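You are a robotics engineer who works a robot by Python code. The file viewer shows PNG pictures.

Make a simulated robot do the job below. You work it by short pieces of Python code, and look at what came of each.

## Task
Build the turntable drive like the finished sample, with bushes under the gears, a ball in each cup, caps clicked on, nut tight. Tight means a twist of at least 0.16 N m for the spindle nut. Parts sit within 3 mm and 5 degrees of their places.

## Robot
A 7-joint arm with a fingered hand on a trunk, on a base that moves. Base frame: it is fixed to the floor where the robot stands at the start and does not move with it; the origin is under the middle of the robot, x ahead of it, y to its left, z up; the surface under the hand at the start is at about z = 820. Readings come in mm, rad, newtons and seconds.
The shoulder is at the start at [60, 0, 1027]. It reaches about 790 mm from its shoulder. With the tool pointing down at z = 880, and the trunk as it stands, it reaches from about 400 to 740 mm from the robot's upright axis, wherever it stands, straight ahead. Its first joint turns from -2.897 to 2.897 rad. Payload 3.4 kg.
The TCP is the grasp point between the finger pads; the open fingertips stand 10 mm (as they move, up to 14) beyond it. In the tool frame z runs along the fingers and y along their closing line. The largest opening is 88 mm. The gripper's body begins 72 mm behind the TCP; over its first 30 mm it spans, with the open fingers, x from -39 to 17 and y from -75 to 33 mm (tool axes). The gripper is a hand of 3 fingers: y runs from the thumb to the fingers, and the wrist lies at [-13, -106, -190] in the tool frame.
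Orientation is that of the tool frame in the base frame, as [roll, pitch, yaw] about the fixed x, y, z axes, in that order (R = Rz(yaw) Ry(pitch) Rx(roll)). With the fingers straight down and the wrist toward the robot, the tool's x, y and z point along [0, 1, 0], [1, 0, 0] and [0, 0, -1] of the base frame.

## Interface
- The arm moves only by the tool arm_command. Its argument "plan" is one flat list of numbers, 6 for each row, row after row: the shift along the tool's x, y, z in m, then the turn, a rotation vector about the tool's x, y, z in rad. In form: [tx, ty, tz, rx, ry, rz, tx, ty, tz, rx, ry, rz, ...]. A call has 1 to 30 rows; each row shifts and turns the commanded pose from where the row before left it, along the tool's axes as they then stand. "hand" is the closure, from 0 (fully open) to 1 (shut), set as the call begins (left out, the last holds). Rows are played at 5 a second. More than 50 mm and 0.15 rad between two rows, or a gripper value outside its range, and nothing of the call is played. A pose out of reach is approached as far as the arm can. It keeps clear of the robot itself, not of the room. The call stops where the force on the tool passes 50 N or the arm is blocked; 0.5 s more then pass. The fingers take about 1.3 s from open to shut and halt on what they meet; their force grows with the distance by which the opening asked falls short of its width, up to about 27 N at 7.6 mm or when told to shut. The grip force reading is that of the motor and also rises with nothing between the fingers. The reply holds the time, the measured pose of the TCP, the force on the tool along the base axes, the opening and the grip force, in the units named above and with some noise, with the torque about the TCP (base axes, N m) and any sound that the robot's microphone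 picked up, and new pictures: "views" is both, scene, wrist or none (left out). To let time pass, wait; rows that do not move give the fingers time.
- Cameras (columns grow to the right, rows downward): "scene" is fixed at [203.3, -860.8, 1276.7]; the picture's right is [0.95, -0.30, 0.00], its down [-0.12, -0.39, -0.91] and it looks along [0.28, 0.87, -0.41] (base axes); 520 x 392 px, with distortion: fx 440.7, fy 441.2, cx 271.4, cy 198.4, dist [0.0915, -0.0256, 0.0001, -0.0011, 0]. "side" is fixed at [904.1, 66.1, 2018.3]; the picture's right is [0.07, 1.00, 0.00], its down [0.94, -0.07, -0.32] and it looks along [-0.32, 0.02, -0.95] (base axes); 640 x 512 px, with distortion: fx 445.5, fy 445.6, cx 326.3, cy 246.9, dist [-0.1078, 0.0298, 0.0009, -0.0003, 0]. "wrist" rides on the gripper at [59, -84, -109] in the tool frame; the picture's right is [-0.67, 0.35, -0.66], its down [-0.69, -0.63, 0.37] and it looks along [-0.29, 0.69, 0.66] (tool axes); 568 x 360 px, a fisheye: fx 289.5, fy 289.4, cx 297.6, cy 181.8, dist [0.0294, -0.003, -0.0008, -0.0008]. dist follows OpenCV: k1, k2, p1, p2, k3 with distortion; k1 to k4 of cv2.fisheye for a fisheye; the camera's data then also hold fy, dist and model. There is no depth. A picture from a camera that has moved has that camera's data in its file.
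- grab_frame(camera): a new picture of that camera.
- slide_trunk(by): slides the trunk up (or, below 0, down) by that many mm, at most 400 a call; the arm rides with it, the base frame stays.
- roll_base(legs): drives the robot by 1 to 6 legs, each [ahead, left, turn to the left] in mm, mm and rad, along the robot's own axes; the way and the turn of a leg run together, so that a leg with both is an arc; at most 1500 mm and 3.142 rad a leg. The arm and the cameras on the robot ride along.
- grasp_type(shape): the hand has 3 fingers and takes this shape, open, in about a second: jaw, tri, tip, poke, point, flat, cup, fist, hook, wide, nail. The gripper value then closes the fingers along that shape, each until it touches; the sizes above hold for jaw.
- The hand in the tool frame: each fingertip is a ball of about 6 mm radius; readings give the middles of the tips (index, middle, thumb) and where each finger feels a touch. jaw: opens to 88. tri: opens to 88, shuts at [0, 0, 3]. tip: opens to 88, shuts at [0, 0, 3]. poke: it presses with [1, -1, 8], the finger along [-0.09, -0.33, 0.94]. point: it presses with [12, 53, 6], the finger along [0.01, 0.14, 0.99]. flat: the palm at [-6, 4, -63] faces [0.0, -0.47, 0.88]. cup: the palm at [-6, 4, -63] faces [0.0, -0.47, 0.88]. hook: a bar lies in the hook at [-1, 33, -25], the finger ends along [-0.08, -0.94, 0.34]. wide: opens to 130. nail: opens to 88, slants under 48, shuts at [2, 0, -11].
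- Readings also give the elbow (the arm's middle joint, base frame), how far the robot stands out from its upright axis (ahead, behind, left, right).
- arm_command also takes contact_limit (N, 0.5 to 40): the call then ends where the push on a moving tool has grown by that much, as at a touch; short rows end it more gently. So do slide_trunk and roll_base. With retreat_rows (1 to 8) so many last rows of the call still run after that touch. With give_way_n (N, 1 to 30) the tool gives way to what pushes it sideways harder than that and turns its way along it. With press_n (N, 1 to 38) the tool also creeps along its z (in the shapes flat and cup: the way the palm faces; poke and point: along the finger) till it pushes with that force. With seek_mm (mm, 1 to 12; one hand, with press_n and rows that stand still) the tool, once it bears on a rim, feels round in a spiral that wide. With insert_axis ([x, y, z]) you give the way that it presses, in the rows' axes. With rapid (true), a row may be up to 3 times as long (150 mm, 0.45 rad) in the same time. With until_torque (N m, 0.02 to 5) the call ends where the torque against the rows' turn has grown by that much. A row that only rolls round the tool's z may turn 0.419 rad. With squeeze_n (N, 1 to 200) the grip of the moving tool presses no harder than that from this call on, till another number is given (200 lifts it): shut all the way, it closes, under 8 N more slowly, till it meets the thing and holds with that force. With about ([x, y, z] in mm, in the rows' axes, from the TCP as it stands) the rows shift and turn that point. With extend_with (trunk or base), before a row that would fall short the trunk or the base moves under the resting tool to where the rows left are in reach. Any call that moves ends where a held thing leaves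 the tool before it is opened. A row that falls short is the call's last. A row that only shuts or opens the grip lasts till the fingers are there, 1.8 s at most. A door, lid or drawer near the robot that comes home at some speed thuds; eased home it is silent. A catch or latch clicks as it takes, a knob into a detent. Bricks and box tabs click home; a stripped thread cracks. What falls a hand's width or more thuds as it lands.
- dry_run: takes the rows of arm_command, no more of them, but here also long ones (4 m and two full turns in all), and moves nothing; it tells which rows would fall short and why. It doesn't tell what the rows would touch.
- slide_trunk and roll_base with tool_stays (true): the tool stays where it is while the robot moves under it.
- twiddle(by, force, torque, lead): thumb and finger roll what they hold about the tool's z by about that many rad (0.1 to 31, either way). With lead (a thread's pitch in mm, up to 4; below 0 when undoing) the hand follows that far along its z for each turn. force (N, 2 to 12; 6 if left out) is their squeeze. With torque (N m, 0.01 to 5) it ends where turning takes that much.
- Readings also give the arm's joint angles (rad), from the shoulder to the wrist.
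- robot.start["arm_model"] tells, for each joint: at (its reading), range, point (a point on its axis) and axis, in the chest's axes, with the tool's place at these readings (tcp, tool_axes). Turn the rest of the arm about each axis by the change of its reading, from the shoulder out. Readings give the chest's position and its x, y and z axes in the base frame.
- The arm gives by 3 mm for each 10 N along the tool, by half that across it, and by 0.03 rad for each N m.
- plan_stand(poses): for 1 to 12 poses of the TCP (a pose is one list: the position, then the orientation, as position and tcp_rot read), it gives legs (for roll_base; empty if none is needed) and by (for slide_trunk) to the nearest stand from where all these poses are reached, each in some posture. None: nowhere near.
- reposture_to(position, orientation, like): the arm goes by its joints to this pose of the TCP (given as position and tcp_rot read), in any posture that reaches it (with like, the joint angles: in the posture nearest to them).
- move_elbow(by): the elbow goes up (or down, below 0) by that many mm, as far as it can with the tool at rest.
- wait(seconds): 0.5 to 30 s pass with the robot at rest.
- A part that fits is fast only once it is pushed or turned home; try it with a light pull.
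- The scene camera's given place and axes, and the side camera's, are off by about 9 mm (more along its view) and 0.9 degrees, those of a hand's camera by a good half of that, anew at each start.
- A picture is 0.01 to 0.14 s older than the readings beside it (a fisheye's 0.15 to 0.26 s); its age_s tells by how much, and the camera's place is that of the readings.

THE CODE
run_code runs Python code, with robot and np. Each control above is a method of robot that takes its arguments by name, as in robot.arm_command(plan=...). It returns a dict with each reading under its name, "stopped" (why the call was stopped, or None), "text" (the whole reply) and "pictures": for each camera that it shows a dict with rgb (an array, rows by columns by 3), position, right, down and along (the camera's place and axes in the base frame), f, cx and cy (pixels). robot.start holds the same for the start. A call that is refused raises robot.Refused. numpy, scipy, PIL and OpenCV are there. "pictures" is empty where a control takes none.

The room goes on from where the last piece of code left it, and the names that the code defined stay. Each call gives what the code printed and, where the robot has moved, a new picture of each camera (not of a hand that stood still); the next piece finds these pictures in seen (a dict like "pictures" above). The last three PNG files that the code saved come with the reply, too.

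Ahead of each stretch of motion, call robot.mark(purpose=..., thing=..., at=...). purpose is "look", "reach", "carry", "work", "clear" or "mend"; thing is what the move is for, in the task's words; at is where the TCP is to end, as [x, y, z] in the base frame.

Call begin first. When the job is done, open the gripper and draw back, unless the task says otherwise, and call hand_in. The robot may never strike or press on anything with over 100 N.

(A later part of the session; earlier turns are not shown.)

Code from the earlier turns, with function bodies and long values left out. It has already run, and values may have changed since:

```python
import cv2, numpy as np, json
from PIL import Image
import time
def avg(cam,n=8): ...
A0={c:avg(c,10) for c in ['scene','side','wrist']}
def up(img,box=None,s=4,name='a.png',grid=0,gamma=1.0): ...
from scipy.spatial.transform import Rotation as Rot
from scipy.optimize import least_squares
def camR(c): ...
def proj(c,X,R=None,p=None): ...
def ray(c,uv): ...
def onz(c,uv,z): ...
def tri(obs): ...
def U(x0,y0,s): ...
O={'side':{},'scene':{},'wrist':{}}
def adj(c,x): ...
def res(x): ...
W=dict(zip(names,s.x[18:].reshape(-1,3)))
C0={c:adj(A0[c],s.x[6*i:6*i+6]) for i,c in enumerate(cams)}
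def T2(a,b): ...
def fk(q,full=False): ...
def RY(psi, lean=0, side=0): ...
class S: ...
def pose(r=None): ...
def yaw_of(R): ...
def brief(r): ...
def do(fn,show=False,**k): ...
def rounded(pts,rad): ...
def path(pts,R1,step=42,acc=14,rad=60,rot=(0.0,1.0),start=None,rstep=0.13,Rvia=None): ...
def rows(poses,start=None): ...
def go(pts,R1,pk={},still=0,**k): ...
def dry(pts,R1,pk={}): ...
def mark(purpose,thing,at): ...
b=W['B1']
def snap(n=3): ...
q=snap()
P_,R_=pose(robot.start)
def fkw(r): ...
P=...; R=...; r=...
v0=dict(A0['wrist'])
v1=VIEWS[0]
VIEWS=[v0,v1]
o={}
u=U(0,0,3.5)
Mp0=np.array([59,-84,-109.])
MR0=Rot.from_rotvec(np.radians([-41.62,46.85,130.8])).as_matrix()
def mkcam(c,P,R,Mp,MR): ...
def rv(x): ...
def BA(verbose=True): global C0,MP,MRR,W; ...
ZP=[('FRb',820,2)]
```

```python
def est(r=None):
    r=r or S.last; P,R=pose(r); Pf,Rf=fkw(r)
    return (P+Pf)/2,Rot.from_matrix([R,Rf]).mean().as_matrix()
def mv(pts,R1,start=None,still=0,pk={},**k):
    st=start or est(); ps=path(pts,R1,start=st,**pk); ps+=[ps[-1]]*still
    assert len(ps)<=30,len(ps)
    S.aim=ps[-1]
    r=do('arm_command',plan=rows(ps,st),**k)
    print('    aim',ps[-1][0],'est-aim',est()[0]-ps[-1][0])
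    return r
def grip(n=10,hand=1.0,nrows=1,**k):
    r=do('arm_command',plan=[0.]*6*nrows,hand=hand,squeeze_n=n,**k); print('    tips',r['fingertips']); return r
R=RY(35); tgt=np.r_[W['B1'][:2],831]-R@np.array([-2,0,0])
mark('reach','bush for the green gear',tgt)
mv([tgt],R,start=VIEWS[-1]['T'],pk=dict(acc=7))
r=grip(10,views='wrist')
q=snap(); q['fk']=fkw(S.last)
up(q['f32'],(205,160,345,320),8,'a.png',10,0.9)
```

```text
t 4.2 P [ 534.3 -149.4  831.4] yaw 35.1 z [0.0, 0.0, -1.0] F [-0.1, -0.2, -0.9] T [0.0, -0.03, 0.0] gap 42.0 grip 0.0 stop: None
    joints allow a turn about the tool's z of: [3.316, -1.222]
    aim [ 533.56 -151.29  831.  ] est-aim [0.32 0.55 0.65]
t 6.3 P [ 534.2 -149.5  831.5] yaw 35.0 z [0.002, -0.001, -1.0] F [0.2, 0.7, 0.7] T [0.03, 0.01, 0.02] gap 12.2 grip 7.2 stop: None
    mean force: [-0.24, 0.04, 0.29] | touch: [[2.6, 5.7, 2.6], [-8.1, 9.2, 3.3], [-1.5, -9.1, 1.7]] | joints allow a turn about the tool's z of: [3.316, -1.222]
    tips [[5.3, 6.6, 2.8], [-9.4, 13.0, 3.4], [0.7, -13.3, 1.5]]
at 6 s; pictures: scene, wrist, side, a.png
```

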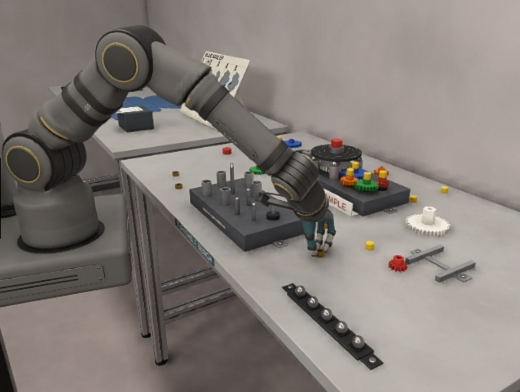

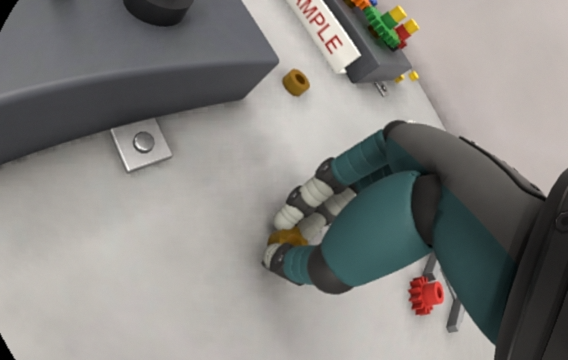

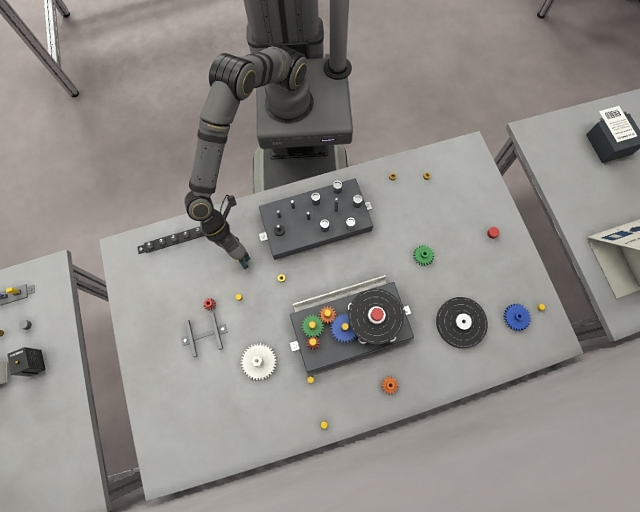

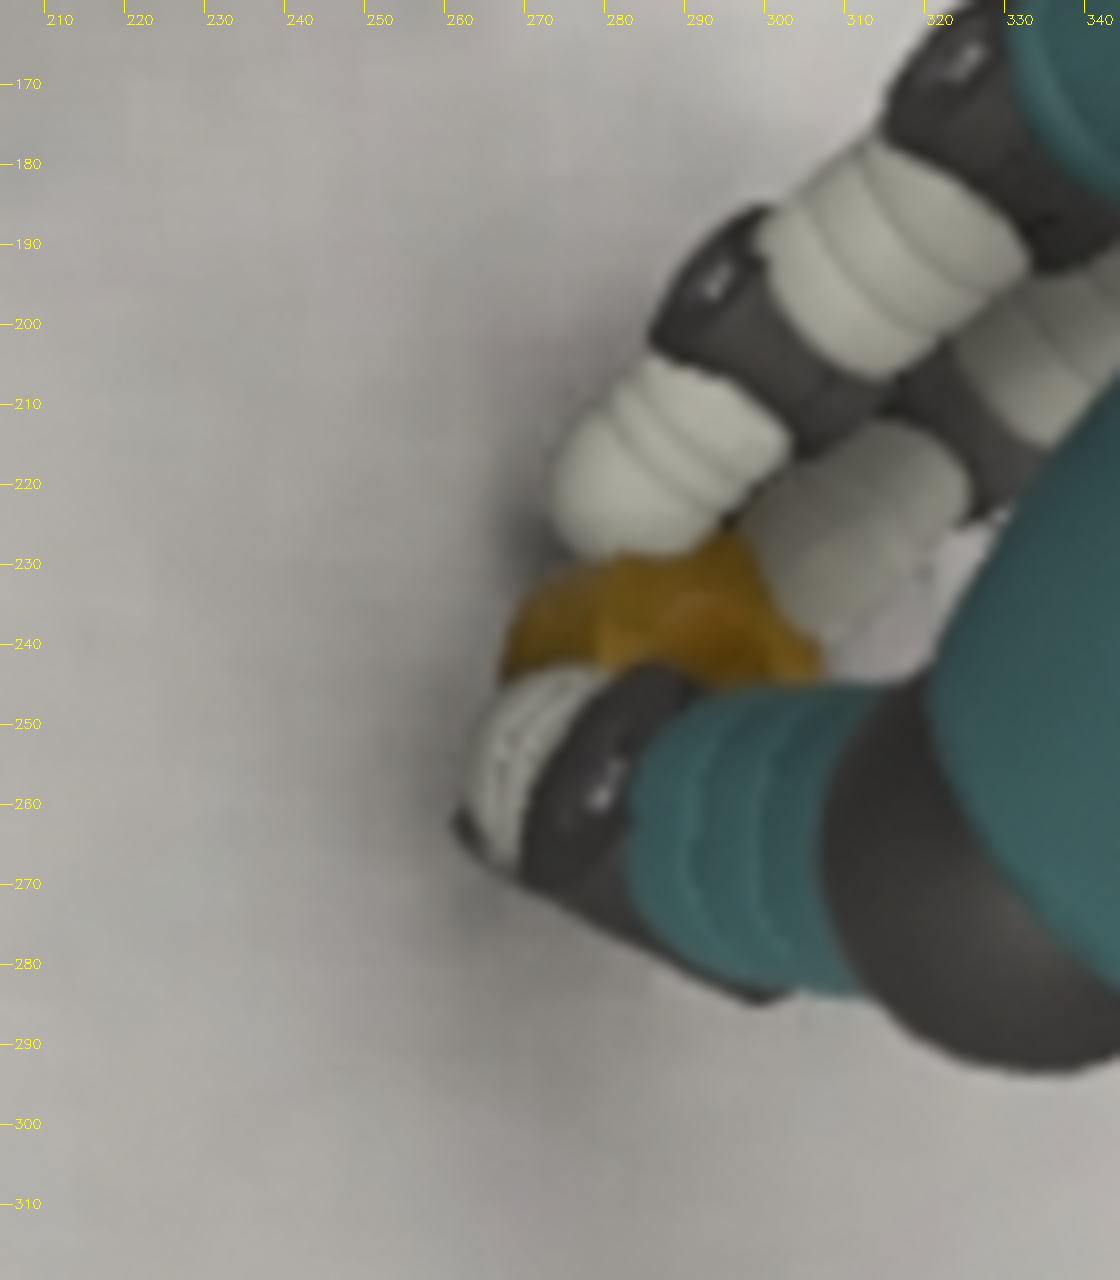

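```python
from scipy.ndimage import map_coordinates, gaussian_filter
def circ(c,r,n=120,R=None,a0=0,a1=360):
    t=np.radians(np.linspace(a0,a1,n)); X=np.stack([r*np.cos(t),r*np.sin(t),0*t],1)
    if R is not None: X=X@R.T
    return X+np.array(c,float)
def toolcam(v): return mkcam(v,np.zeros(3),np.eye(3),MP,MRR)
def show(v,cam,curves,box,s=8,name='a.png',gamma=0.8,pts=None):
    im=up(v['f32'],box,s,name,10,gamma)
    cols=[(0,255,255),(255,0,255),(0,255,0),(255,80,80),(255,255,0),(80,120,255)]
    for i,X in enumerate(curves):
        uv=(proj(cam,X)-box[:2]+0.5)*s
        if len(uv)==1: cv2.drawMarker(im,tuple(int(t) for t in uv[0]),cols[i%6],0,12,1)
        else:
            for p in uv: cv2.circle(im,(int(p[0]),int(p[1])),1,cols[i%6],-1)
    if pts is not None:
        for p in (np.array(pts)-box[:2]+0.5)*s: cv2.circle(im,(int(p[0]),int(p[1])),2,(255,255,255),-1)
    Image.fromarray(im).save(name); return im
def cdist(cam,X,pts):
    uv=proj(cam,X); a=uv[:-1]; d=uv[1:]-a; out=[]
    for p in np.atleast_2d(pts):
        t=np.clip(((p-a)*d).sum(1)/((d*d).sum(1)+1e-12),0,1); e=p-(a+t[:,None]*d); j=np.argmin((e*e).sum(1))
        out.append(np.sign(d[j,0]*e[j,1]-d[j,1]*e[j,0])*np.hypot(*e[j]))
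    return np.array(out)
def clickfit(cam,model,x0,clicks,prior=None,sig=0.5):
    def res(x):
        cs=model(x); r=[cdist(cam,cs[k],p)/sig for k,p in clicks.items()]
        if prior is not None: r.append(prior(x))
        return np.concatenate(r)
    s=least_squares(res,np.array(x0,float),loss='soft_l1',diff_step=1e-4); print('fit',s.x,'rms px',(res(s.x)*sig).std().round(2)); return s.x
def circle3(p):
    p=np.array(p)[:,:2]; A=2*(p[1:]-p[0]); b=(p[1:]**2).sum(1)-(p[0]**2).sum(); c=np.linalg.lstsq(A,b,rcond=None)[0]; return c,np.linalg.norm(p[0]-c)
u=U(205,160,9); L=lambda u,ps:np.array([u(*p) for p in ps])
m=lambda x:[circ([x[0],x[1],830.25],x[2]),circ([x[0],x[1],830.25],x[3]),circ([x[0],x[1],830.25-x[4]],x[2])]
x=clickfit(v1['cam'],m,[534.7,-152.9,10,5,9.5],{0:L(u,[(333,700),(420,738),(466,850),(440,945),(370,982),(218,830)]),1:L(u,[(340,767),(410,845),(355,915),(281,835)]),2:L(u,[(152,850),(175,935),(225,985),(280,1002),(170,785)])})
u=U(20,0,9)
m2=lambda x:[circ([x[0],x[1],858.4],x[2]),circ([x[3],x[4],858.4],x[5]),circ([x[3],x[4],858.4+x[6]],x[5]),circ([x[3],x[4],858.4+x[6]],x[2])]
x2=clickfit(v1['cam'],m2,[432,-40,4,474.4,-40.8,14,9.5],{0:L(u,[(153,545),(175,590),(230,607),(290,588),(318,540)]),1:L(u,[(693,560),(740,672),(840,745),(960,768),(1080,740)]),2:L(u,[(727,450),(780,335),(910,288),(1170,400),(1211,500),(1150,625),(1020,660),(850,617)]),3:L(u,[(895,460),(930,505),(990,521)])})
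tc=toolcam(q); u=U(205,160,8)
rb,ri,hb=x[2:5]
mt=lambda y:[circ([y[0],y[1],y[2]],rb),circ([y[0],y[1],y[2]],ri),circ([y[0],y[1],y[2]+hb],rb),circ([y[0],y[1],y[2]+hb],ri)]
y=clickfit(tc,mt,[-5.5,-0.5,1.2],{0:L(u,[(824,665),(808,638),(597,640),(605,600)]),1:L(u,[(705,594),(665,612),(745,612)]),2:L(u,[(501,665),(512,625),(535,592)])},prior=lambda y:[(y[2]-1.2)/0.7])
show(q,tc,mt(y),(250,200,330,280),14,'a.png')
show(v1,v1['cam'],m2(x2)+[circ([x2[3],x2[4],z],x2[2]) for z in (897.5,899.5)],(20,0,180,100),9,'b.png')
```

```text
fit [ 534.75 -152.98   10.      5.2     9.81] rms px 0.11
fit [432.26 -38.86   4.88 475.23 -39.67  15.11   9.89] rms px 0.14
fit [-5.94 -0.78  1.45] rms px 0.41
at 6 s; pictures: a.png, b.png
```

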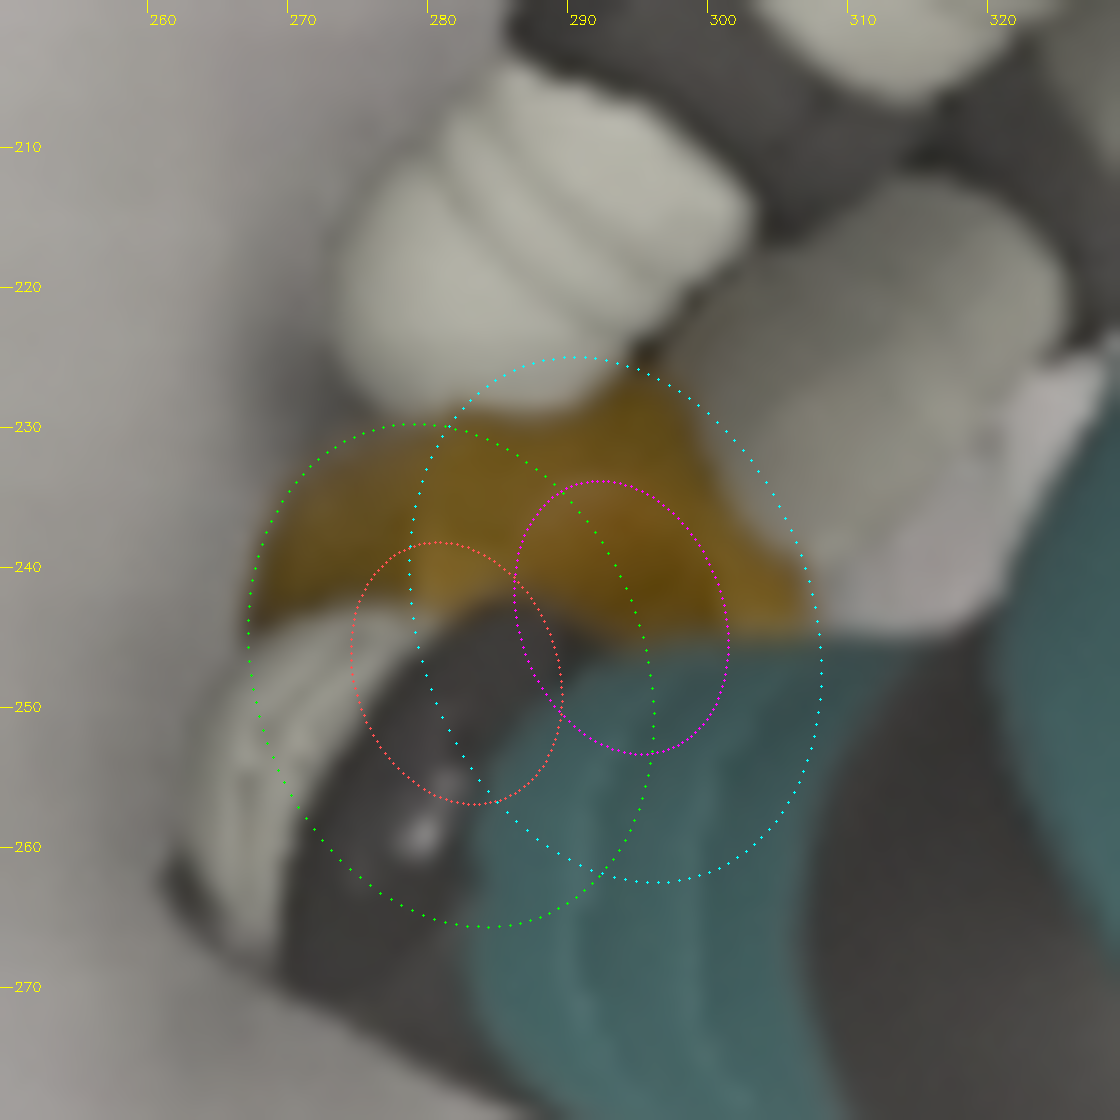

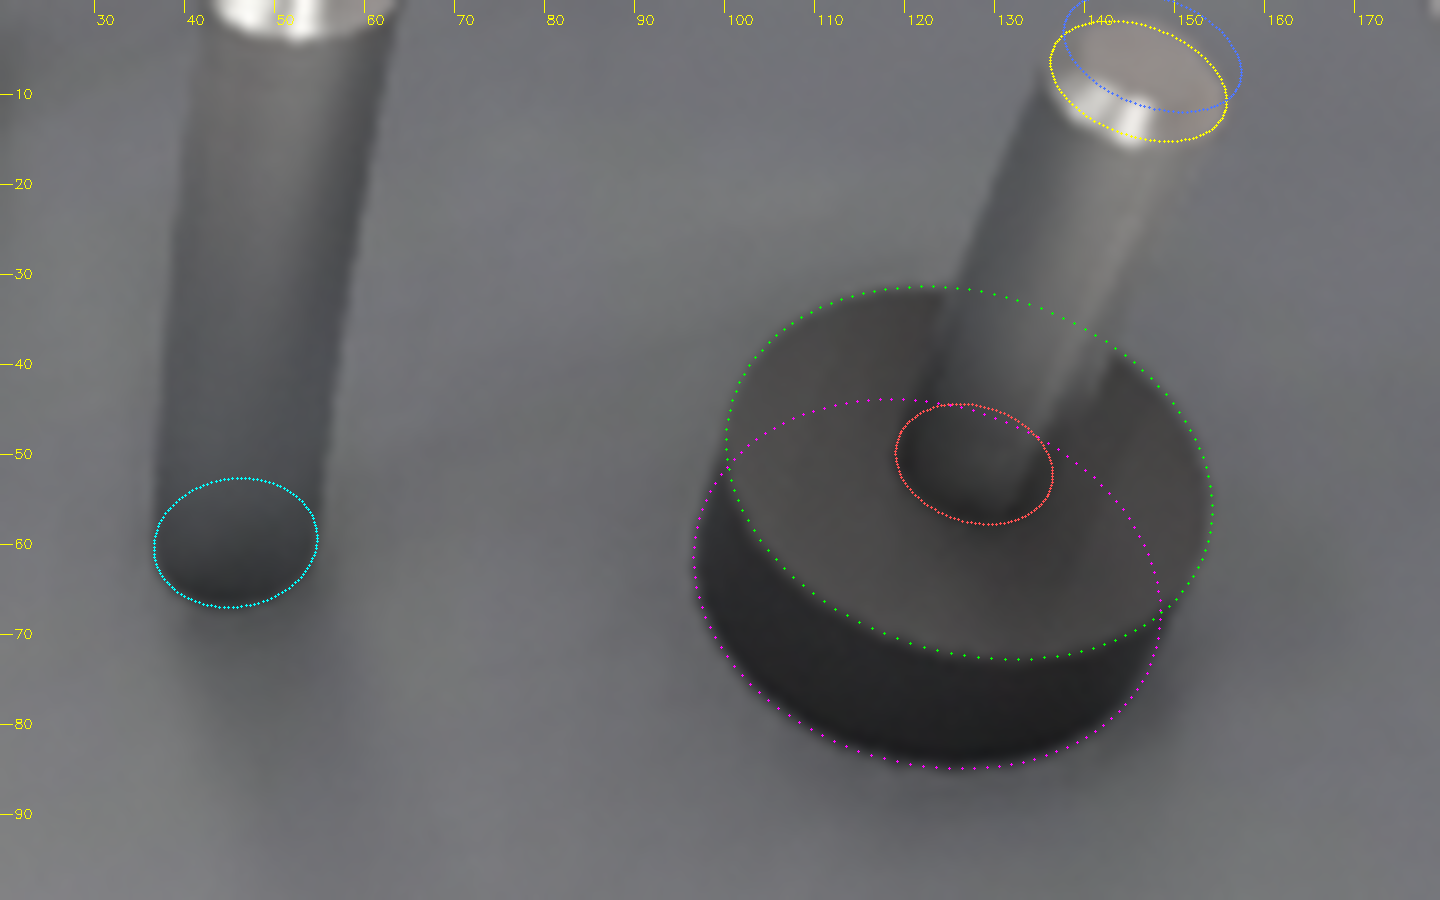

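```python
off=np.array([-5.9,-0.8,11.3]); R=RY(65)
tgt=np.array([432.1,-39.5,899.5+24])-R@off
P,_=est()
mark('carry','bush for the green gear',[tgt[0],tgt[1],870])
r=mv([[P[0],P[1],925],[tgt[0]+25,tgt[1]-30,950],tgt],R,pk=dict(rad=70,rot=(0.1,1),step=36,acc=11),still=1)
print(r['fingertips'],r.get('touch'))
def snap(n=3):
    q=avg('wrist',n); q['pose']=pose(); q['tips']=np.array(S.last['fingertips']); q['fk']=fkw(S.last); q['touch']=S.last.get('touch')
    Rc=camR(q)@MR0.T; Pc=q['position']-Rc@Mp0; q['camT']=(Pc,Rc)
    P=(q['pose'][0]+q['fk'][0]+Pc)/3; R=Rot.from_matrix([Rc,q['pose'][1],q['fk'][1]]).mean().as_matrix()
    q['T']=(P,R); q['cam']=mkcam(q,P,R,MP,MRR); VIEWS.append(q)
    print('view',len(VIEWS)-1,'meas',q['pose'][0],'fk',q['fk'][0],'cam',Pc)
    return q
q=snap()
up(q['f32'],(0,0,400,360),3.5,'a.png',20,0.8)
up(q['f32'],(200,190,330,300),10,'b.png',10,0.7)
```

```text
t 8.9 P [427.1 -38.2 935. ] yaw 65.0 z [0.003, -0.001, -1.0] F [1.0, 0.7, -1.2] T [-0.01, -0.02, 0.0] gap 11.1 grip 9.8 stop: None
    touch: [[2.1, 4.1, 3.0], [-7.5, 9.0, 3.2], [-2.1, -8.7, 2.6]] | joints allow a turn about the tool's z of: [1.047, -2.443]
    aim [427.09 -36.28 934.8 ] est-aim [ 0.04 -2.24  0.42]
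[[5.0, 6.8, 3.0], [-9.4, 13.0, 3.4], [0.7, -13.3, 1.5]] [[2.1, 4.1, 3.0], [-7.5, 9.0, 3.2], [-2.1, -8.7, 2.6]]
view 3 meas [427.1 -38.2 935. ] fk [427.16 -38.84 935.43] cam [426.31 -37.12 934.9 ]
at 9 s; pictures: scene, wrist, side, a.png, b.png
```

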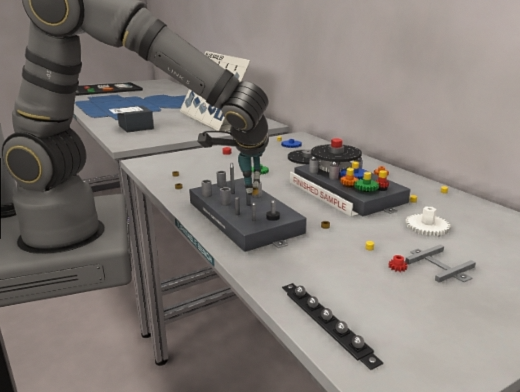

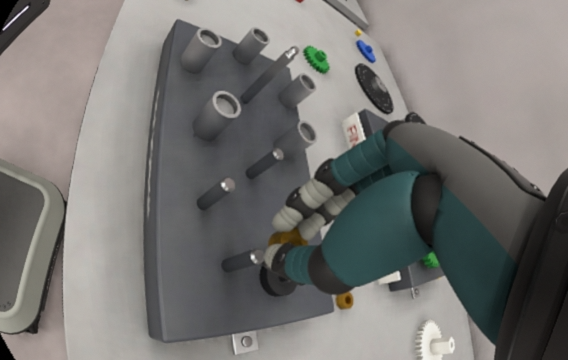

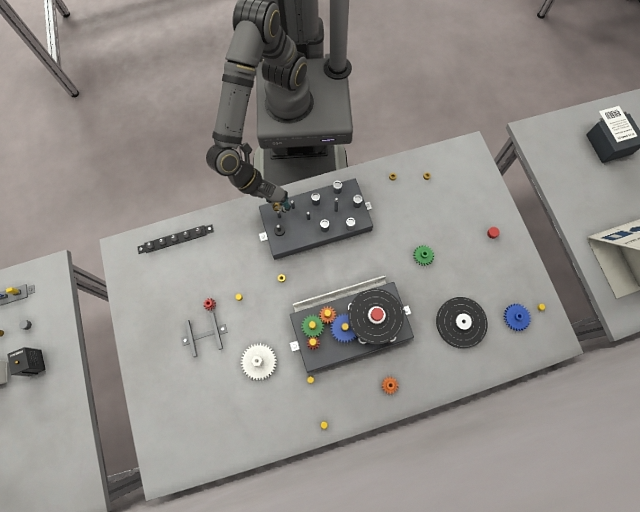

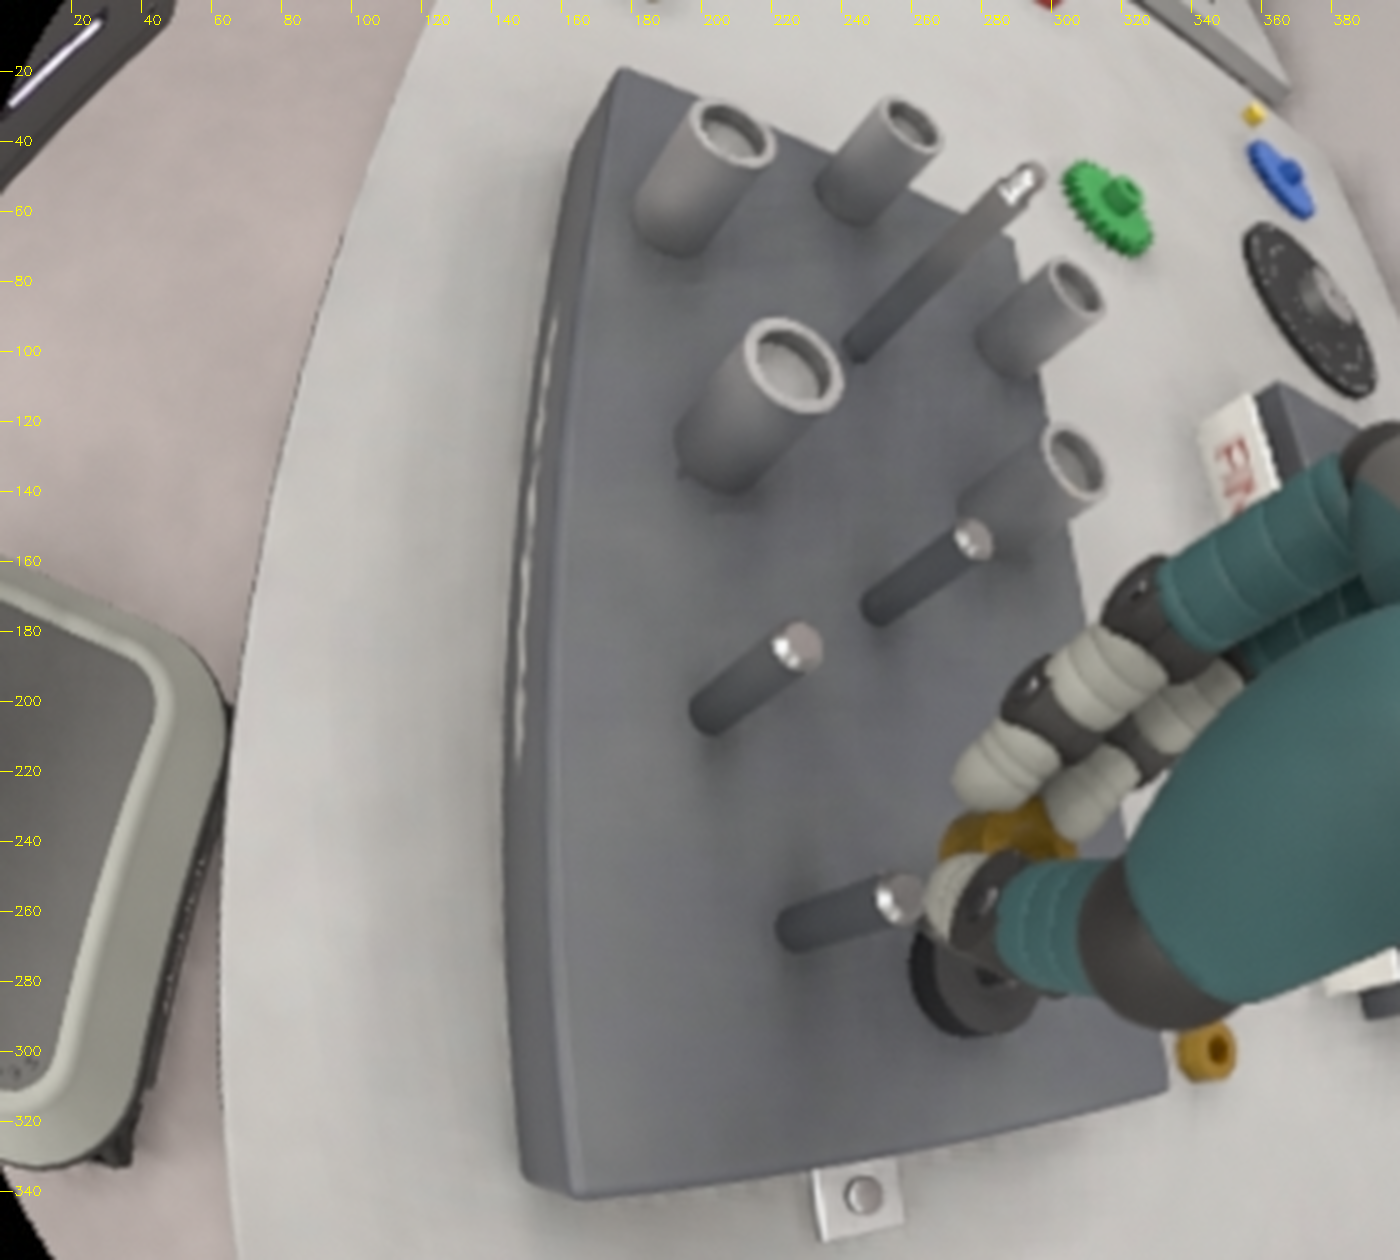

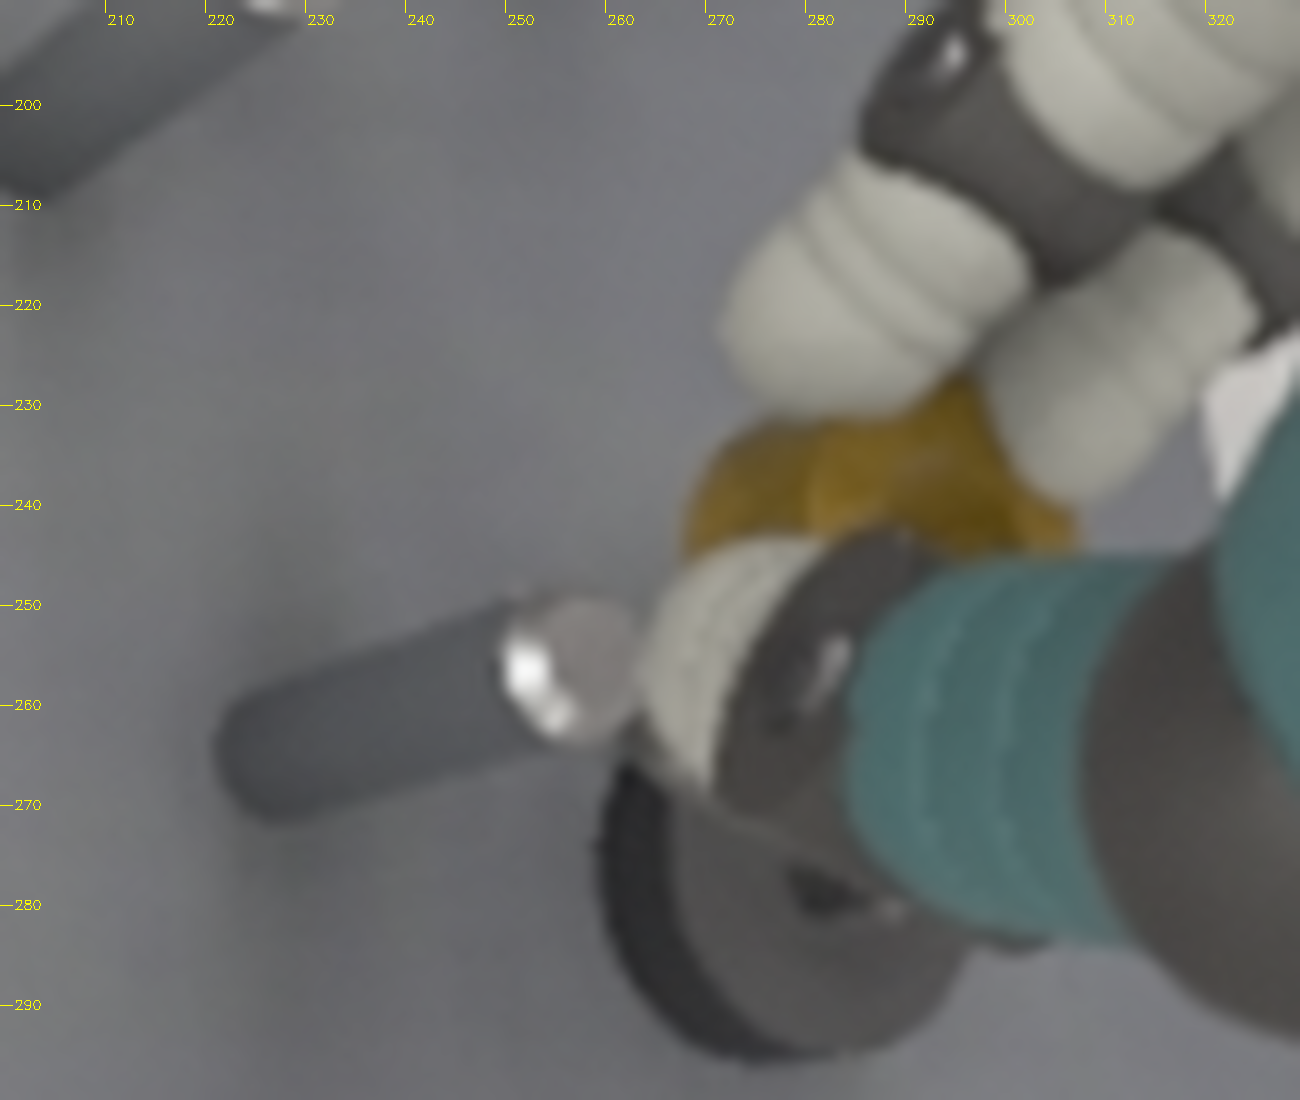

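```python
v3=VIEWS[3]; v2=VIEWS[2]
u=U(0,0,3.5)
v3['obs']=dict(c1=u(794,366),c2=u(733,133),c3=u(912,124),c4=u(1077,287),c5=u(1074,464),po=u(801,645),pb=u(976,538),ps=u(1034,173),NL=u(624,68),FL=u(1012,237),FR=u(1168,1091),NR=u(577,1199),NRb=u(523,1178),scr=u(863,1195),B2=u(1218,1049),Gg=u(1128,186),Gb=u(1294,168),K4=u(1256,111))
u=U(200,190,10); v3['obs']['pg']=u(590,668)
v2['obs']={}
BA()
for k in ['B1','B2','B3','B4','pg','po','pb','pr','ps','c1','c2','c3','c4','c5','FR','FRb']: print(k,W[k])
# ---- edge model
G={}
for k in ['pg','po','pb','pr','ps','c1','c2','c3','c4','c5','NR','NL','FL','FR']: G[k+'x'],G[k+'y']=W[k][:2]
G.update(zt=820.5,zp=W['FR'][2],zb=W['FR'][2]+10,zpin=W['pg'][2]-1.5,zs=W['ps'][2]-12,zc=W['c1'][2],rp=5.,rc=12.5,rci=9.5,rboss=15.)
GK=list(G); GI={k:i for i,k in enumerate(GK)}
CYL=[(k,'rp','zp','zpin') for k in ['pg','po','pb']]+[('pr','rp','zb','zpin'),('pr','rboss','zp','zb'),('ps','rp','zp','zs')]+[('c%d'%i,'rc','zp','zc') for i in range(1,6)]
EXTRA=[]   # further occluders (x,y,r,z0,z1)
def hidden(cp,X,cyls):
    h=np.zeros(len(X),bool); D=X-cp
    for x,y,r,z0,z1 in cyls:
        o=cp[:2]-[x,y]; a=(D[:,:2]**2).sum(1); b=D[:,:2]@o; c=o@o-(r)**2; ds=b*b-a*c; ok=ds>0; sq=np.sqrt(np.maximum(ds,0))
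        t0=(-b-sq)/a; t1=(-b+sq)/a; ta=(z1-cp[2])/D[:,2]; tb=(z0-cp[2])/D[:,2]
        lo=np.maximum(np.maximum(t0,np.minimum(ta,tb)),0); hi=np.minimum(np.minimum(t1,np.maximum(ta,tb)),1)
        h|=ok&(hi>lo)
    return h
def handmask(v):
    tc=toolcam(v); m=np.zeros((360,568),np.uint8); t=v['tips']
    cv2.fillPoly(m,[np.array([(330,140),(385,115),(568,120),(568,360),(400,360),(300,315),(295,255)])],1)
    for tip,via in [(t[0],[[0,8,-14],[1,12,-35]]),(t[1],[[0,8,-14],[-2,12,-35]]),(t[2],[[0,-6,-16],[4,-8,-35]])]:
        pts=[tip]+[tip+np.array(d) for d in via]; uv=proj(tc,np.array(pts))
        for a,b in zip(uv[:-1],uv[1:]): cv2.line(m,tuple(int(k) for k in a),tuple(int(k) for k in b),1,42)
    yy,xx=np.mgrid[:360,:568]; m[np.hypot(xx-297.6,yy-181.8)>305]=1
    m[:4]=1; m[-4:]=1; m[:,:4]=1
    return m
def samples(v,g,cam,use=None):
    cp=np.array(cam['position']); A=[];A2=[];tag=[];w=[]
    def lin(k,r,a,zs):
        M=np.zeros((3,len(GK))); M[0,GI[k+'x']]=1; M[1,GI[k+'y']]=1
        if r: M[0,GI[r]]+=np.cos(a); M[1,GI[r]]+=np.sin(a)
        for z,f in zs: M[2,GI[z]]+=f
        return M
    val=lambda k:g[GI[k]]
    for j,(k,r,z0,z1) in enumerate(CYL):
        if use is not None and k not in use: continue
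        d=cp[:2]-[val(k+'x'),val(k+'y')]; a0=np.arctan2(d[1],d[0]); D=np.linalg.norm(d)
        if D<val(r)+3: continue
        da=np.arccos(val(r)/D); nz=max(2,int((val(z1)-val(z0))/5))
        for sg in (-1,1):
            for f in np.linspace(.12,.88,nz):
                A.append(lin(k,r,a0+sg*da,[(z0,1-f),(z1,f)])); A2.append(lin(k,r,a0+sg*da,[(z0,1-f-.02),(z1,f+.02)])); tag.append(j); w.append(1)
        n=5 if r=='rp' else 10
        for a in a0+np.linspace(-da,da,n+2)[1:-1]:
            A.append(lin(k,r,a,[(z0,1)])); A2.append(lin(k,r,a+.02,[(z0,1)])); tag.append(j); w.append(0.7 if r!='rc' else 0.3)
        if r!='rp':
            for rr in ([r,'rci'] if r=='rc' else [r]):
                for a in np.linspace(0,2*np.pi,19)[:-1]:
                    A.append(lin(k,rr,a,[(z1,1)])); A2.append(lin(k,rr,a+.02,[(z1,1)])); tag.append(j); w.append(1 if rr!='rci' else .5)
    cs=['NR','FR','FL','NL']
    if use is None or 'plate' in use:
      for a,b in zip(cs,cs[1:]+cs[:1]):
        pa=np.array([val(a+'x'),val(a+'y')]); pb=np.array([val(b+'x'),val(b+'y')]); e=pb-pa; nrm=np.array([e[1],-e[0]])
        z='zt' if (cp[:2]-pa)@nrm>0 else 'zp'
        for f in np.linspace(.05,.95,20):
            A.append((1-f)*lin(a,None,0,[(z,1)])+f*lin(b,None,0,[(z,1)])); A2.append((.99-f)*lin(a,None,0,[(z,1)])+(f+.01)*lin(b,None,0,[(z,1)])); tag.append(-1); w.append(.5)
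    A=np.array(A);A2=np.array(A2);tag=np.array(tag);w=np.array(w); X=A@g
    ok=np.ones(len(X),bool)
    for j,(k,r,z0,z1) in enumerate(CYL):
        ok&=~(hidden(cp,X,[(val(k+'x'),val(k+'y'),val(r)+1.2,val(z0)+1,val(z1)+(2 if k!='ps' else 13))])&(tag!=j)&~((k=='pr')&np.isin(tag,[3])))
    ok&=~hidden(cp,X,v.get('extra',[]))
    uv=proj(cam,X); t=proj(cam,A2@g)-uv; t/=np.linalg.norm(t,axis=1)[:,None]; n=np.stack([-t[:,1],t[:,0]],1)
    ok&=(uv[:,0]>0)&(uv[:,0]<567)&(uv[:,1]>0)&(uv[:,1]<359)&((X-cp)@np.array(cam['along'])>0)
    if 'mask' not in v: v['mask']=handmask(v)
    ok[ok]&=v['mask'][uv[ok,1].round().astype(int),uv[ok,0].round().astype(int)]==0
    return A[ok],uv[ok],n[ok],w[ok],tag[ok]
def findedges(img,uv,n,rng=3.,thr=3.):
    s=np.arange(-rng-1,rng+1.01,.25); t=np.stack([n[:,1],-n[:,0]],1); prof=0
    for o in (-.8,0,.8):
        p=uv[:,None]+s[None,:,None]*n[:,None]+o*t[:,None]
        prof=prof+np.stack([map_coordinates(img[...,c],[p[...,1],p[...,0]],order=3,prefilter=False,mode='nearest') for c in range(3)],-1)/3
    gr=np.linalg.norm(prof[:,4:]-prof[:,:-4],axis=2)/np.sqrt(3); sc=s[2:-2]
    pk=(gr[:,1:-1]>=gr[:,:-2])&(gr[:,1:-1]>gr[:,2:]); score=np.where(pk,np.sqrt(gr[:,1:-1])*np.exp(-.5*(sc[1:-1]/rng)**2*1.5),0)
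    j=score.argmax(1)+1; i=np.arange(len(j)); a,b,c=gr[i,j-1],gr[i,j],gr[i,j+1]
    d=sc[j]+.25*np.clip(.5*(a-c)/(a-2*b+c-1e-9),-1,1)
    return uv+d[:,None]*n,(score.max(1)>0)&(b>thr),b
def edgeBA(vs,freeG=True,rngs=(3,2,1.5),verbose=True):
    global MP,MRR
    g=np.array([G[k] for k in GK]); g0=g.copy(); D=np.zeros((len(vs),6)); M=np.r_[MP-Mp0,Rot.from_matrix(MRR@MR0.T).as_rotvec()]; M0=M.copy()
    base=[((v['pose'][0]+v['fk'][0]+v['position']-camR(v)@MR0.T@Mp0)/3,Rot.from_matrix([camR(v)@MR0.T,v['pose'][1],v['fk'][1]]).mean().as_matrix()) for v in vs]
    for i,v in enumerate(vs): D[i]=np.r_[v['T'][0]-base[i][0],Rot.from_matrix(v['T'][1]@base[i][1].T).as_rotvec()]
    cam=lambda i,D,M:mkcam(vs[i],base[i][0]+D[i,:3],rv(D[i,3:])@base[i][1],Mp0+M[:3],rv(M[3:])@MR0)
    for rng in rngs:
        dat=[]
        for i,v in enumerate(vs):
            A,uv,n,w,tag=samples(v,g,cam(i,D,M)); e,ok,b=findedges(v['f32'],uv,n,rng)
            dat.append((A[ok],e[ok],n[ok],w[ok]*np.clip(b[ok]/10,.3,1))); v['edges']=e[ok]
        def un(x): return (x[:6*len(vs)].reshape(-1,6),)+((x[6*len(vs):6*len(vs)+6],x[6*len(vs)+6:]) if freeG else (M,g))
        def res(x):
            D,M,g=un(x); r=[(D[:,:3]/.7).ravel(),(D[:,3:]/.0015).ravel()]
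            for i,(A,e,n,w) in enumerate(dat):
                c=cam(i,D,M); z=((proj(c,A@g)-e)*n).sum(1)*w/.5; r.append(np.sign(z)*np.sqrt(np.log1p((z*2)**2))/2*1.0)
                if freeG:
                    for j,uv in vs[i].get('tobs',{}).items(): r.append((proj(mkcam(vs[i],np.zeros(3),np.eye(3),Mp0+M[:3],rv(M[3:])@MR0),vs[i]['tips'][j])[0]-uv)/1.0)
            if freeG: r+=[(M[:3]-M0[:3])/1.5,(M[3:]-M0[3:])/.003,(g-g0)/2]
            return np.concatenate(r)
        x=np.r_[D.ravel(),M,g] if freeG else D.ravel()
        xs=np.r_[np.tile([1,1,1,.003,.003,.003],len(vs)+freeG),np.ones(len(g)*freeG)]
        s=least_squares(res,x,x_scale=xs,max_nfev=25); D,M,g=un(s.x)
    if freeG:
        G.update(zip(GK,g)); MP=Mp0+M[:3]; MRR=rv(M[3:])@MR0
    for i,v in enumerate(vs):
        v['T']=(base[i][0]+D[i,:3],rv(D[i,3:])@base[i][1]); v['cam']=cam(i,D,M); A,e,n,w=dat[i]
        z=((proj(v['cam'],A@g)-e)*n).sum(1)
        if verbose: print('n',len(z),'mad %.2f'%np.median(abs(z)),'D',D[i]*[1,1,1,57.3,57.3,57.3],'T',v['T'][0])
    if verbose and freeG: print('M',M*[1,1,1,57.3,57.3,57.3]); print({k:round(float(x),2) for k,x in G.items()})
def showfit(v,box=(0,0,400,360),s=3.5,name='a.png',more=[]):
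    g=np.array([G[k] for k in GK]); A,uv,n,w,tag=samples(v,g,v['cam']); show(v,v['cam'],[A@g]+more,box,s,name,pts=None)
P2=(v2['pose'][0]+v2['fk'][0]+v2['position']-camR(v2)@MR0.T@Mp0)/3; v2['T']=(P2,v2['fk'][1])
t0=time.time(); edgeBA(VIEWS); print(time.time()-t0)
showfit(v3,(130,10,340,350),4,'a.png'); showfit(v1,(0,0,260,220),5,'b.png')
```

```text
cost 62.04805681251814
[[-2.85  0.78 -5.04 -0.36 -0.96  0.35]
 [ 1.09 -0.26 -0.08  0.52 -0.32 -0.27]
 [-2.59  0.54  1.36 -0.58  0.02 -0.15]
 [ 0.51  0.53  0.56  0.13 -0.03  0.07]
 [ 1.5  -0.08 -0.05 -0.11  0.    0.05]
 [ 0.46 -0.25 -0.15  0.05 -0.04 -0.39]]
T-meas [-1.56 -1.16  0.02] T-fk [-1.13 -0.22  0.24] {'sNR': [0.3, 1.2]} {0: [-1.1, 0.0], 1: [-0.3, -1.4]}
T-meas [-0.58 -0.05 -0.18] T-fk [-0.22  0.42 -0.45] {} {0: [0.4, 0.3], 1: [0.2, -0.2], 2: [0.2, 0.5]}
T-meas [-0.34  0.83 -0.25] T-fk [-0.4   1.48 -0.68] {'NL': [-0.8, -0.2], 'Gg': [0.5, 0.8]} {}
B1 [ 535.06 -153.01  830.26]
B2 [599.81 -43.57 830.25]
B3 [311.87 295.05 830.25]
B4 [315.99 397.37 830.24]
pg [432.5  -40.61 899.59]
po [405.88  -0.96 899.52]
pb [442.23  40.55 899.54]
pr [474.65 -41.15 899.48]
ps [423.16 117.99 937.14]
c1 [394.03  63.47 896.08]
c2 [362.06 125.68 896.05]
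c3 [408.74 178.08 896.11]
c4 [474.01 153.24 896.11]
c5 [474.48  83.13 896.02]
FR [544.08 -62.2  858.75]
FRb [544.34 -62.5  820.96]
n 336 mad 0.14 D [-0.26  0.04 -0.05 -0.01  0.01  0.12] T [ 396.61 -190.04 1149.7 ]
n 83 mad 0.07 D [ 0.18 -0.23  0.17 -0.01  0.01  0.  ] T [ 535.46 -152.57  874.72]
n 36 mad 0.07 D [ 0.07  0.07  0.06  0.   -0.   -0.  ] T [ 533.44 -150.76  831.3 ]
n 432 mad 0.13 D [ 0.1   0.14 -0.43  0.03  0.03 -0.12] T [426.96 -37.91 934.68]
M [-2.95  0.67  1.57 -0.6   0.12 -0.21]
{'pgx': 432.64, 'pgy': -40.29, 'pox': 406.23, 'poy': -0.76, 'pbx': 442.45, 'pby': 40.82, 'prx': 475.24, 'pry': -41.08, 'psx': 423.33, 'psy': 118.58, 'c1x': 393.97, 'c1y': 63.66, 'c2x': 361.73, 'c2y': 125.95, 'c3x': 408.37, 'c3y': 178.49, 'c4x': 474.08, 'c4y': 153.66, 'c5x': 474.57, 'c5y': 83.54, 'NRx': 394.71, 'NRy': -99.53, 'NLx': 326.39, 'NLy': 179.91, 'FLx': 476.01, 'FLy': 216.96, 'FRx': 544.39, 'FRy': -62.82, 'zt': 821.16, 'zp': 859.67, 'zb': 869.49, 'zpin': 898.1, 'zs': 925.14, 'zc': 895.73, 'rp': 4.92, 'rc': 12.01, 'rci': 9.01, 'rboss': 14.96}
8.820894718170166
at 9 s; pictures: a.png, b.png
```

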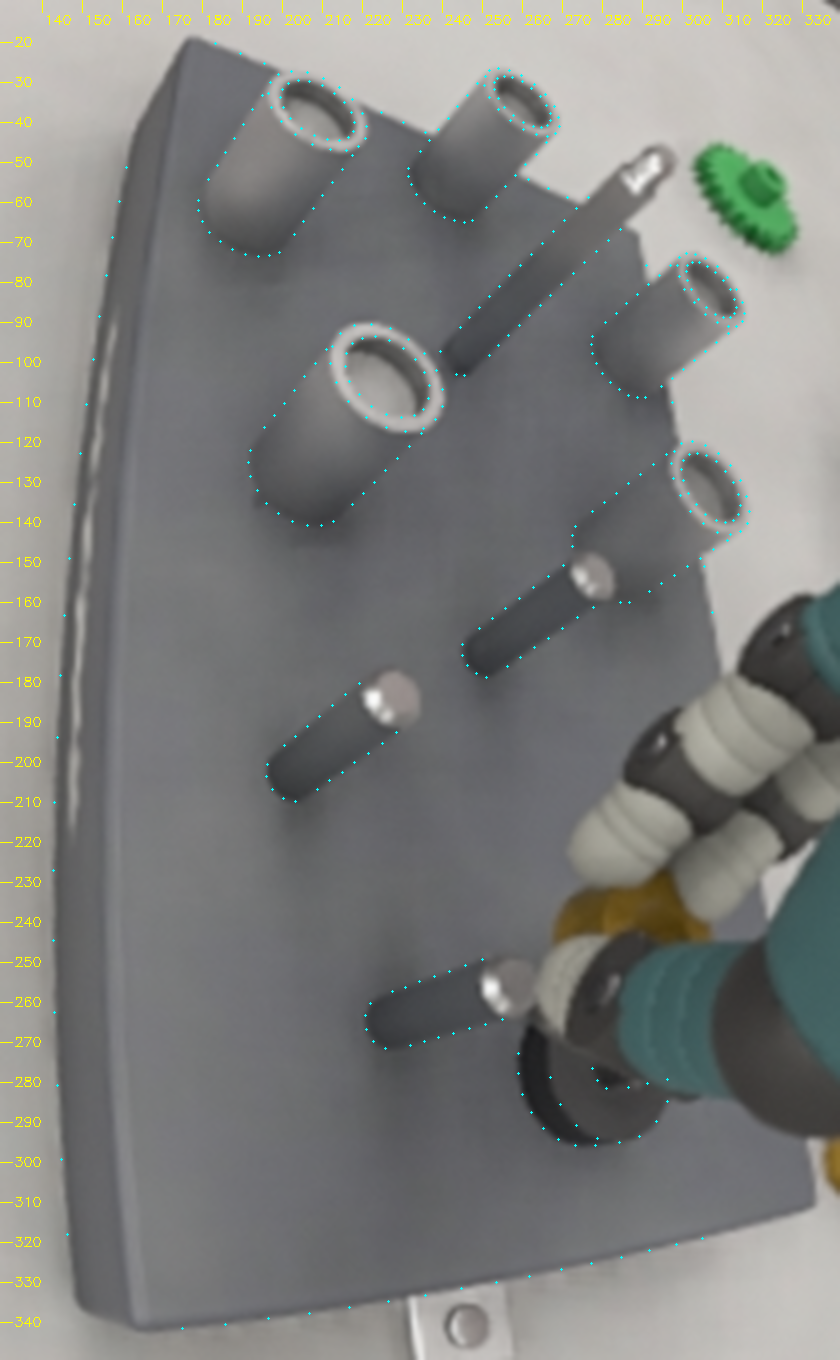

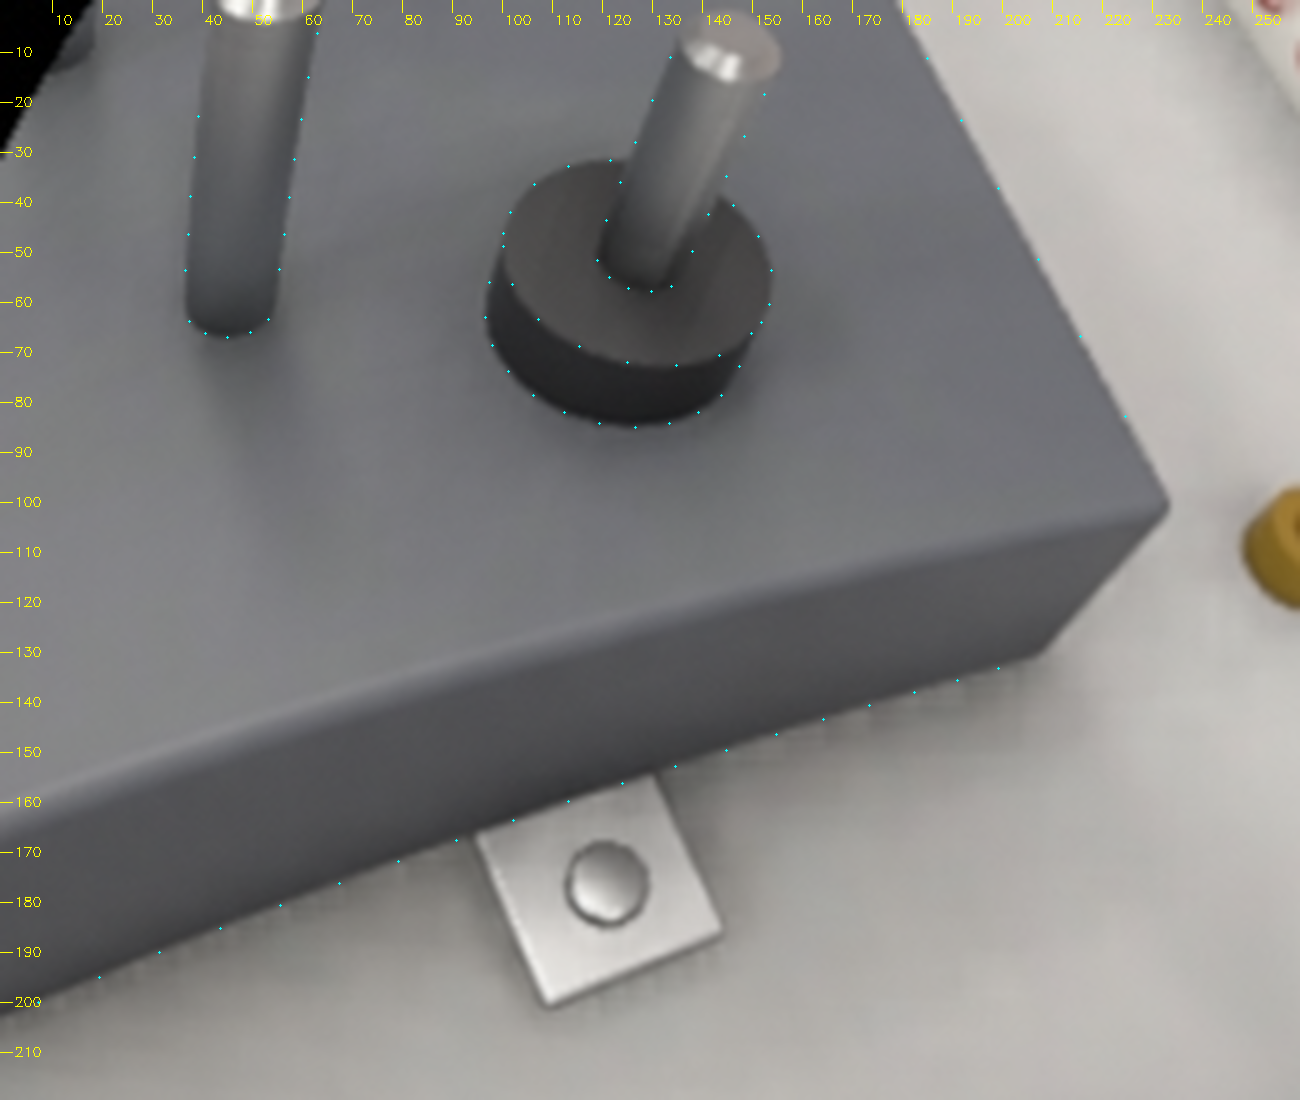

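```python
tc=toolcam(v3); u=U(200,190,10); rb,ri,hb=10,5.2,10
y=clickfit(tc,mt,[-5.5,-0.5,1.0],{0:L(u,[(1080,540),(1072,510),(808,490),(815,455)]),1:L(u,[(1010,520),(930,445)]),2:L(u,[(683,545),(697,482),(725,440),(760,420)])},prior=lambda y:[(y[2]-0.8)/0.5])
show(v3,tc,mt(y),(250,200,330,280),14,'a.png')
P,R=v3['T']; print('pin in tool',R.T@(np.array([G['pgx'],G['pgy'],899.6])-P), circle3(v3['touch']))
```

```text
fit [-6.25 -1.23  1.11] rms px 0.52
pin in tool [-6.09  0.2  35.09] (array([-6.18, -0.27]), np.float64(9.364813721029176))
at 9 s; pictures: a.png
```

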